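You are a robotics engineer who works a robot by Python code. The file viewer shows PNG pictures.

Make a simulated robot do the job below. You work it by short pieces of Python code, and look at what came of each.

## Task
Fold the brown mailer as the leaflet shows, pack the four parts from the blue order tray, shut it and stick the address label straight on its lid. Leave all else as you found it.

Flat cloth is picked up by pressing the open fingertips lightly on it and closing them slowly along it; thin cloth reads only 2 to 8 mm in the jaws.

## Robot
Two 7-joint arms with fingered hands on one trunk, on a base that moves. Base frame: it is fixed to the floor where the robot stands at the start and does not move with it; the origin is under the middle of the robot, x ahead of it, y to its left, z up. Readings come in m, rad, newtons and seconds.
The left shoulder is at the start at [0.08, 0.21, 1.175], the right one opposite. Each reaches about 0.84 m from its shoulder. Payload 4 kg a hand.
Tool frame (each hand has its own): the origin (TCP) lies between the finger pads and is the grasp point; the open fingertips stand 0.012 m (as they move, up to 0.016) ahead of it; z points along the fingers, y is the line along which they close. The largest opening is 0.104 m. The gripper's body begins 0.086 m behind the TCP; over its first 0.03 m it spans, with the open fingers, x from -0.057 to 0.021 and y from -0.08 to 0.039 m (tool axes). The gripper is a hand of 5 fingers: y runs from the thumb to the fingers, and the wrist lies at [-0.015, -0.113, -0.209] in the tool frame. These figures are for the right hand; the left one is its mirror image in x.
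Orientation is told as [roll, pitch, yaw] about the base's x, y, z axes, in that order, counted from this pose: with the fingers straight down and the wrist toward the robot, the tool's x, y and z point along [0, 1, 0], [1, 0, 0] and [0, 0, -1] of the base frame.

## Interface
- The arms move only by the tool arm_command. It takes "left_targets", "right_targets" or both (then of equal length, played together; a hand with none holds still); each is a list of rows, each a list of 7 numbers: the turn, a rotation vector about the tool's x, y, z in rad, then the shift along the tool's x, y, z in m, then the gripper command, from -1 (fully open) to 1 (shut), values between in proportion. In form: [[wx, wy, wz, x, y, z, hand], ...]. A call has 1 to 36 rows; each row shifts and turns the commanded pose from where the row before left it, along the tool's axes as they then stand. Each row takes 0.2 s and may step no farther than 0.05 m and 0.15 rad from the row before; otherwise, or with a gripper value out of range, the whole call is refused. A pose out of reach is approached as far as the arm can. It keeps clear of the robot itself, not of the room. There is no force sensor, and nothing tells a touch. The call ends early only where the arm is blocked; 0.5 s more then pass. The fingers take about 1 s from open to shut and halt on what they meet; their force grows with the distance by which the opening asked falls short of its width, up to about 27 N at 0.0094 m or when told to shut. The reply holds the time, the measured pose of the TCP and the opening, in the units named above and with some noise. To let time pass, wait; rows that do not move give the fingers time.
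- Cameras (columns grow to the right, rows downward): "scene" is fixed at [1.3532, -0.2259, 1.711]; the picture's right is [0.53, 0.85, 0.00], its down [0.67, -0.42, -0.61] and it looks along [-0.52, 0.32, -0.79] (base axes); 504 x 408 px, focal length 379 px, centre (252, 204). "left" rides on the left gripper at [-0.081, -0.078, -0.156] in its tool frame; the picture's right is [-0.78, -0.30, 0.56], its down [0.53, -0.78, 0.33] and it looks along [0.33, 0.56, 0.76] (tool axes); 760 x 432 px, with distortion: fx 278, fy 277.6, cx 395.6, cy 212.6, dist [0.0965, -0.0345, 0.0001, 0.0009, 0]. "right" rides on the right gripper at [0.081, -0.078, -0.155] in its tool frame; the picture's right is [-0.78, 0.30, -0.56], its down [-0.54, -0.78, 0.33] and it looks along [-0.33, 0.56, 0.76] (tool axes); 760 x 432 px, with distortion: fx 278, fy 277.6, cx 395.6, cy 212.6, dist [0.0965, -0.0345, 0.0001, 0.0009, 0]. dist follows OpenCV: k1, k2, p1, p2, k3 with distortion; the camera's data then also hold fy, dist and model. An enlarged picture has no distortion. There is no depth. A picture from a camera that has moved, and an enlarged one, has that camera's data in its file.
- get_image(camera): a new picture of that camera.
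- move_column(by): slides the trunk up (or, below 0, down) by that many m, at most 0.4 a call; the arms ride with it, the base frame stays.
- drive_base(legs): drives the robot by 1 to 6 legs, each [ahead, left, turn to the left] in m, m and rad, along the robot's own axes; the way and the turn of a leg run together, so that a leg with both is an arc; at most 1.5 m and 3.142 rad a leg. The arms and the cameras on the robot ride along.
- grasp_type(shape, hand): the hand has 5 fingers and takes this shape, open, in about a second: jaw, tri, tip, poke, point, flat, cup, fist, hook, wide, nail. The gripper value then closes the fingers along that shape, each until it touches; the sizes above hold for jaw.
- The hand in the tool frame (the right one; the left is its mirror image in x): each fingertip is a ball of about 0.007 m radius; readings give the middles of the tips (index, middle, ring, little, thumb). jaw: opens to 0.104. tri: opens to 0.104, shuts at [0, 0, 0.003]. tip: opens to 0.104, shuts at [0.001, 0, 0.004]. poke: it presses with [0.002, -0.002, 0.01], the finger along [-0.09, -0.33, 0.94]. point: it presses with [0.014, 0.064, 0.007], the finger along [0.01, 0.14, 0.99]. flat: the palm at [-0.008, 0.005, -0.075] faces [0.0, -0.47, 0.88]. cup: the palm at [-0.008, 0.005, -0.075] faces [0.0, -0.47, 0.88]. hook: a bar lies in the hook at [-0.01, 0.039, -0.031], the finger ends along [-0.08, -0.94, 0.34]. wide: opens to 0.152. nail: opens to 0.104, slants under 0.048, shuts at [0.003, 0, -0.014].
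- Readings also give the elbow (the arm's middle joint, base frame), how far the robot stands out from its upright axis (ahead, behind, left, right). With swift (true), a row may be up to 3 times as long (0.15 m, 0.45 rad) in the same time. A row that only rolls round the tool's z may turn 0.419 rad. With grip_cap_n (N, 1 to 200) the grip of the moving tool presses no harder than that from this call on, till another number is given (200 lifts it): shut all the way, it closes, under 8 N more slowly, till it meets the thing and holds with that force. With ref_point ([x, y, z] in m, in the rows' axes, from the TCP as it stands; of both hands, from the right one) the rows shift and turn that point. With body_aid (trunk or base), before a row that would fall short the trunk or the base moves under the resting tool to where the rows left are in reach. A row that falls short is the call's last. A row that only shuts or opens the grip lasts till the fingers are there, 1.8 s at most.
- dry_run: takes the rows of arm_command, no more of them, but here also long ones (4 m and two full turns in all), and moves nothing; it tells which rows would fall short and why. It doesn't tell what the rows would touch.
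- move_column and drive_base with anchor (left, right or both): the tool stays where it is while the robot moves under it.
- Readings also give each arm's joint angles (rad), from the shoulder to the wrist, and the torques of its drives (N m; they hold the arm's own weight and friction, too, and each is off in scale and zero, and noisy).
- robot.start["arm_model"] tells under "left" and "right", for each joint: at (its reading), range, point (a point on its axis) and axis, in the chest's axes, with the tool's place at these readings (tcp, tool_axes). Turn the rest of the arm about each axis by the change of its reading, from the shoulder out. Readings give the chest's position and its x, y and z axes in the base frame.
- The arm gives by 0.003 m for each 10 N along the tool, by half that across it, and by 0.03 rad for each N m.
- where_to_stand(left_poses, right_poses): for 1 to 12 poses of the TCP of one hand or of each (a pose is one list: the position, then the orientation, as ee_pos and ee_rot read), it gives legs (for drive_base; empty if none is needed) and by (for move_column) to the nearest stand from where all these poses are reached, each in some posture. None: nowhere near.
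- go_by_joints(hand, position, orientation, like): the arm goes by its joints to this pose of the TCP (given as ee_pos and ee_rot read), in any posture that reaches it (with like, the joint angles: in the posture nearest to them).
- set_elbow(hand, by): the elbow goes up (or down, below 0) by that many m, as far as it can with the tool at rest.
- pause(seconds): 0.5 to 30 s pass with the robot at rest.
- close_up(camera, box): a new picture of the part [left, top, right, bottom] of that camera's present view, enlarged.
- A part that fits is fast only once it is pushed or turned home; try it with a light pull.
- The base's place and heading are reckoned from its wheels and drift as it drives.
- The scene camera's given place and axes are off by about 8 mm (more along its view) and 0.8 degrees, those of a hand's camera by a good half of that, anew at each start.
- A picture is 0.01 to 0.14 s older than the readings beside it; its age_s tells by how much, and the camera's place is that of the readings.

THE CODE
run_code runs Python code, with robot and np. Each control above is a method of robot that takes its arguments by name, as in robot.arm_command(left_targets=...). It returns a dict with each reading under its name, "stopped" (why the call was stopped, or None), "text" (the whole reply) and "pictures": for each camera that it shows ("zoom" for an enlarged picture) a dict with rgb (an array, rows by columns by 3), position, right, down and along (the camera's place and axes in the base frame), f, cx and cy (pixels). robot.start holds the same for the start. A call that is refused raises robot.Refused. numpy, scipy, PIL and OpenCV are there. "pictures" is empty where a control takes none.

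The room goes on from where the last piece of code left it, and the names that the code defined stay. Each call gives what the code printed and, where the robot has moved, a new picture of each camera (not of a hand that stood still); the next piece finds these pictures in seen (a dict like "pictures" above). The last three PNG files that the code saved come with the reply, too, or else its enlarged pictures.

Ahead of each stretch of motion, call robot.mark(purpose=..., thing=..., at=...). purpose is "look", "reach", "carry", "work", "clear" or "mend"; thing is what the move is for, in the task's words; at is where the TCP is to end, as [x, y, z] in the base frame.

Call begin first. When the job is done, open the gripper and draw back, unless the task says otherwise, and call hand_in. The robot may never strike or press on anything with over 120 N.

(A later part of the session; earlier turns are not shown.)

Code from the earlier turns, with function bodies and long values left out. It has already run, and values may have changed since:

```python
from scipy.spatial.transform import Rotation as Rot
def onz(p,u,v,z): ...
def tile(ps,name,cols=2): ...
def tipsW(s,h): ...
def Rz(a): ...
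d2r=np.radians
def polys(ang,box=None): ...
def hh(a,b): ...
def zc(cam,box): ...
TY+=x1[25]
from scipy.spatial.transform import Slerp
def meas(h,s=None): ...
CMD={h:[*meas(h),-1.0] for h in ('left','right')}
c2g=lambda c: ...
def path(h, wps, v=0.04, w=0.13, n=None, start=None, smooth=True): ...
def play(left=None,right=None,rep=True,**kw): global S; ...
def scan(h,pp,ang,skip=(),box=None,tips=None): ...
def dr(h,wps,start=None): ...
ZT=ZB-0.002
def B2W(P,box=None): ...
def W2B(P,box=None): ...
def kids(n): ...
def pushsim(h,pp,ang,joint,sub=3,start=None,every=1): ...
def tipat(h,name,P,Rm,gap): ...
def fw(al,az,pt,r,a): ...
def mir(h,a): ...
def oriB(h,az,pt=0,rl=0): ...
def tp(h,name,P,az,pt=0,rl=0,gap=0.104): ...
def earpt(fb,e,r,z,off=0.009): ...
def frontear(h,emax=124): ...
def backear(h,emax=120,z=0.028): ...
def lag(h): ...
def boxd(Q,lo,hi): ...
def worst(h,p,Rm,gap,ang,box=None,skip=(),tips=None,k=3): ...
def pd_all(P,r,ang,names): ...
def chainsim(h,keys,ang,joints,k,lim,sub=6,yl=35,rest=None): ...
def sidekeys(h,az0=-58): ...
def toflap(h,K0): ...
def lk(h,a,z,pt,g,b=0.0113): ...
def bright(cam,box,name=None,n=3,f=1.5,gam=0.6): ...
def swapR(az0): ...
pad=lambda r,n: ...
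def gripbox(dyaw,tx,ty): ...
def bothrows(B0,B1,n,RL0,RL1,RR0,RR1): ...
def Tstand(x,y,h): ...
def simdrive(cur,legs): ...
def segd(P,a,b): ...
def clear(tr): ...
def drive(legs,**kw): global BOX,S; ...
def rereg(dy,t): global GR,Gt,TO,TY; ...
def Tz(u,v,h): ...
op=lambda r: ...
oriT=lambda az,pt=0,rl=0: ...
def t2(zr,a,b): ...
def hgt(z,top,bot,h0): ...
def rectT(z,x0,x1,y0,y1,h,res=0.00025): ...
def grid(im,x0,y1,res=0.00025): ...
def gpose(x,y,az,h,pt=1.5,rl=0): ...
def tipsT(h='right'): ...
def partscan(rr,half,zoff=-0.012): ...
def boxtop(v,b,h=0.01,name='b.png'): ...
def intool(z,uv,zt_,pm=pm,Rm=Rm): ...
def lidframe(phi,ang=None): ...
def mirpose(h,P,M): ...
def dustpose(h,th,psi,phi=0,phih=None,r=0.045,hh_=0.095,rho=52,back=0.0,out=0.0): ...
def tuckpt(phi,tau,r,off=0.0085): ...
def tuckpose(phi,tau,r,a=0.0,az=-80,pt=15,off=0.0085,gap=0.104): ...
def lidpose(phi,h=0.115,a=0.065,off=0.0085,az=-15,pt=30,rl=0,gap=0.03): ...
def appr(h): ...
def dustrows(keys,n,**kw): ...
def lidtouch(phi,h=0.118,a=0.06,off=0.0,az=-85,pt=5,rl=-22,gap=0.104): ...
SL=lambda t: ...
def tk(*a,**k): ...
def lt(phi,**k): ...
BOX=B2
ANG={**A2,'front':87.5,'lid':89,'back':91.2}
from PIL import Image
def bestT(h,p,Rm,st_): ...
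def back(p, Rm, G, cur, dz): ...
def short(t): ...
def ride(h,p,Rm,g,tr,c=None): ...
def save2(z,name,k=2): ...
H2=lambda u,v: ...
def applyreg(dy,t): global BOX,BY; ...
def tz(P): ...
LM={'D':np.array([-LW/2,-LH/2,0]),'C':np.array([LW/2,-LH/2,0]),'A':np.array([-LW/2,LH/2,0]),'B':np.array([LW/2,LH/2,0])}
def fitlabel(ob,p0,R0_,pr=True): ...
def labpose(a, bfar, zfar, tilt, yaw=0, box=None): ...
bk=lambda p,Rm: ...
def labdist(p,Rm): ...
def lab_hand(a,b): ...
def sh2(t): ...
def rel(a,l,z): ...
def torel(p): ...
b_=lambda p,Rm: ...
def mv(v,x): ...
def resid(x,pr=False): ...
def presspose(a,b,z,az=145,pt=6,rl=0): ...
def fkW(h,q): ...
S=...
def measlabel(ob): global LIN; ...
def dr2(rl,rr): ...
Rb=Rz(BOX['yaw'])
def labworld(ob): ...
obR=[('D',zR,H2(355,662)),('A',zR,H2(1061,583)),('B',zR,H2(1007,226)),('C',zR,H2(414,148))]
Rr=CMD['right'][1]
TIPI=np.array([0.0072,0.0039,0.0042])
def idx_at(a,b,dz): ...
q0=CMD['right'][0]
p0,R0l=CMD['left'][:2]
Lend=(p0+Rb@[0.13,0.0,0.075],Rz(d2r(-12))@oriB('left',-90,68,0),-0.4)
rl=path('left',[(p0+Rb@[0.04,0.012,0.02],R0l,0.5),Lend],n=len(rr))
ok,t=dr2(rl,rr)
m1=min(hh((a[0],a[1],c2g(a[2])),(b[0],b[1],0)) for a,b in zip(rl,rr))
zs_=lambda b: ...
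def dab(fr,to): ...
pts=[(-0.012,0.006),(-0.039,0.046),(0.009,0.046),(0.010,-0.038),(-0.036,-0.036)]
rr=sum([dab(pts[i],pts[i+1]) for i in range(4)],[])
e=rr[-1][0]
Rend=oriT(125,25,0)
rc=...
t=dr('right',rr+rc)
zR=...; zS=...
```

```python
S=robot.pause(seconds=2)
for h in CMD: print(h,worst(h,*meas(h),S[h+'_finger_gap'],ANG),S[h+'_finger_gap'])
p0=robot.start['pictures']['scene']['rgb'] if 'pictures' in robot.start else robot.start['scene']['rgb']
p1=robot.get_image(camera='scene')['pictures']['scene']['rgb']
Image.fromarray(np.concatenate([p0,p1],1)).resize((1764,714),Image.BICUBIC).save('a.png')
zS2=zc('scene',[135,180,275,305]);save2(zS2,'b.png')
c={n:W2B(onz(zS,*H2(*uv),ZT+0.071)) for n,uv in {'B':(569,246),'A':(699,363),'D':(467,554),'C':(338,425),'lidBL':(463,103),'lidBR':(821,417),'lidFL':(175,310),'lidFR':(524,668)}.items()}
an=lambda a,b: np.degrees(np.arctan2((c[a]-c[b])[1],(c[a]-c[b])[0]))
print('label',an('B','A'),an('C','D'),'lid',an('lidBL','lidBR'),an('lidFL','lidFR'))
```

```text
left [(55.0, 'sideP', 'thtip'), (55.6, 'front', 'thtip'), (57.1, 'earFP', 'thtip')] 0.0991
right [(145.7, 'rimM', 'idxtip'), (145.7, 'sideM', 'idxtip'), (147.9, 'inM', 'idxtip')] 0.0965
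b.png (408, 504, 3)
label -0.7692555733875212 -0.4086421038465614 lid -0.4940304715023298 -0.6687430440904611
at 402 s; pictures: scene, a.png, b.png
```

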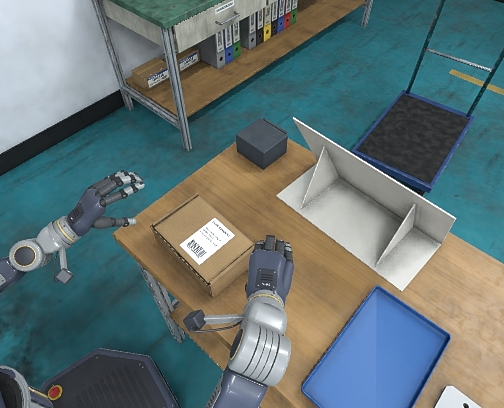

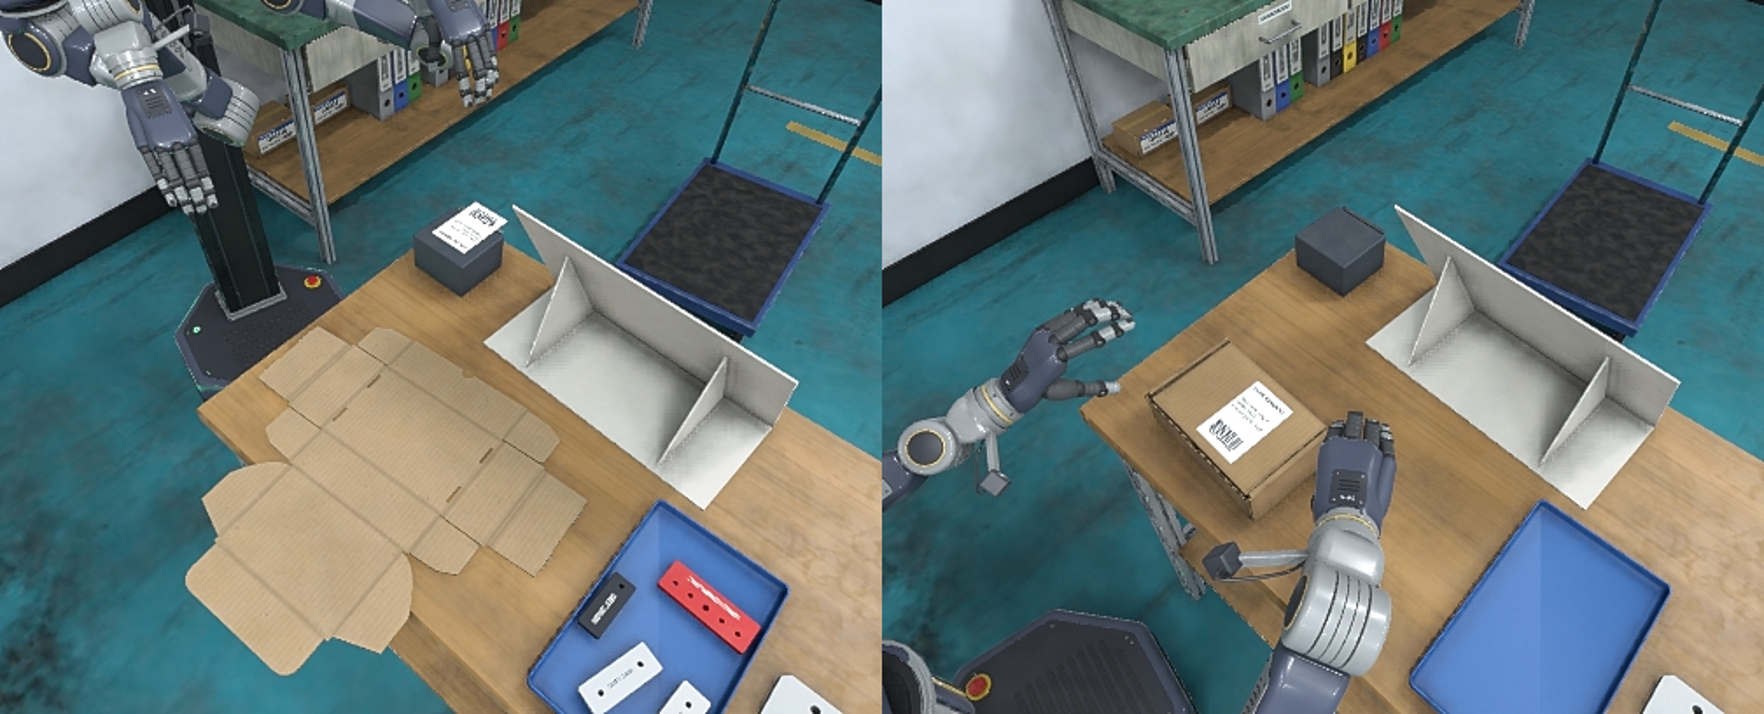

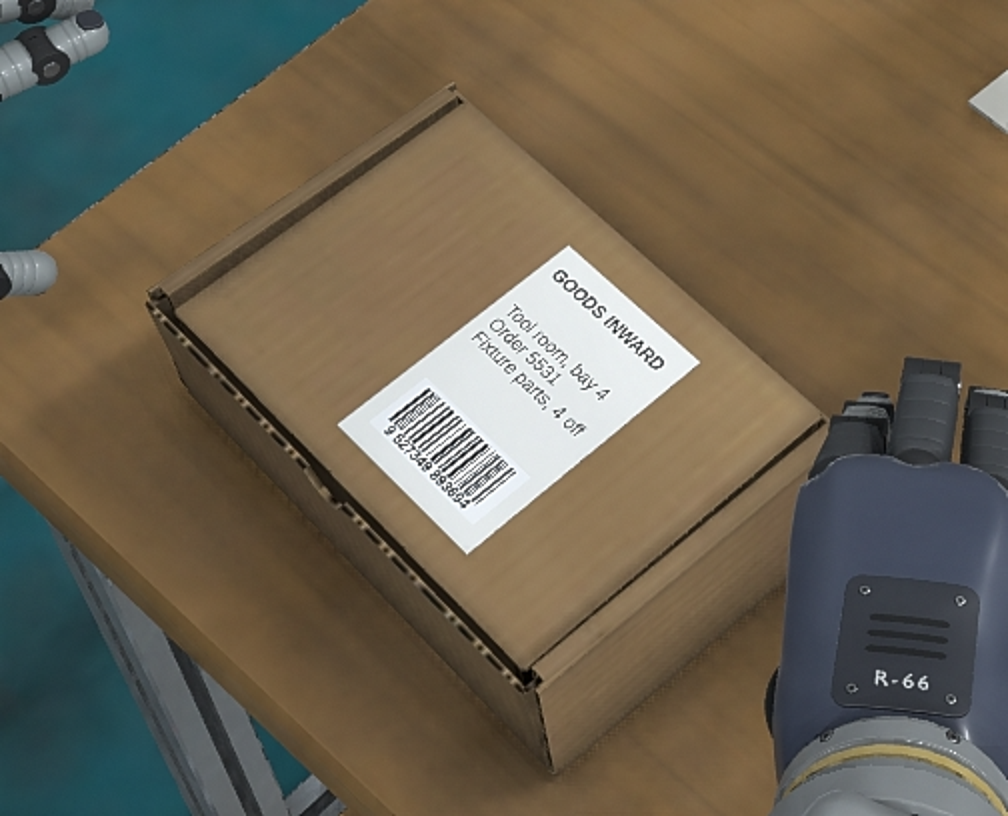

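Request:
hand_in()

```text
Handed in.
```

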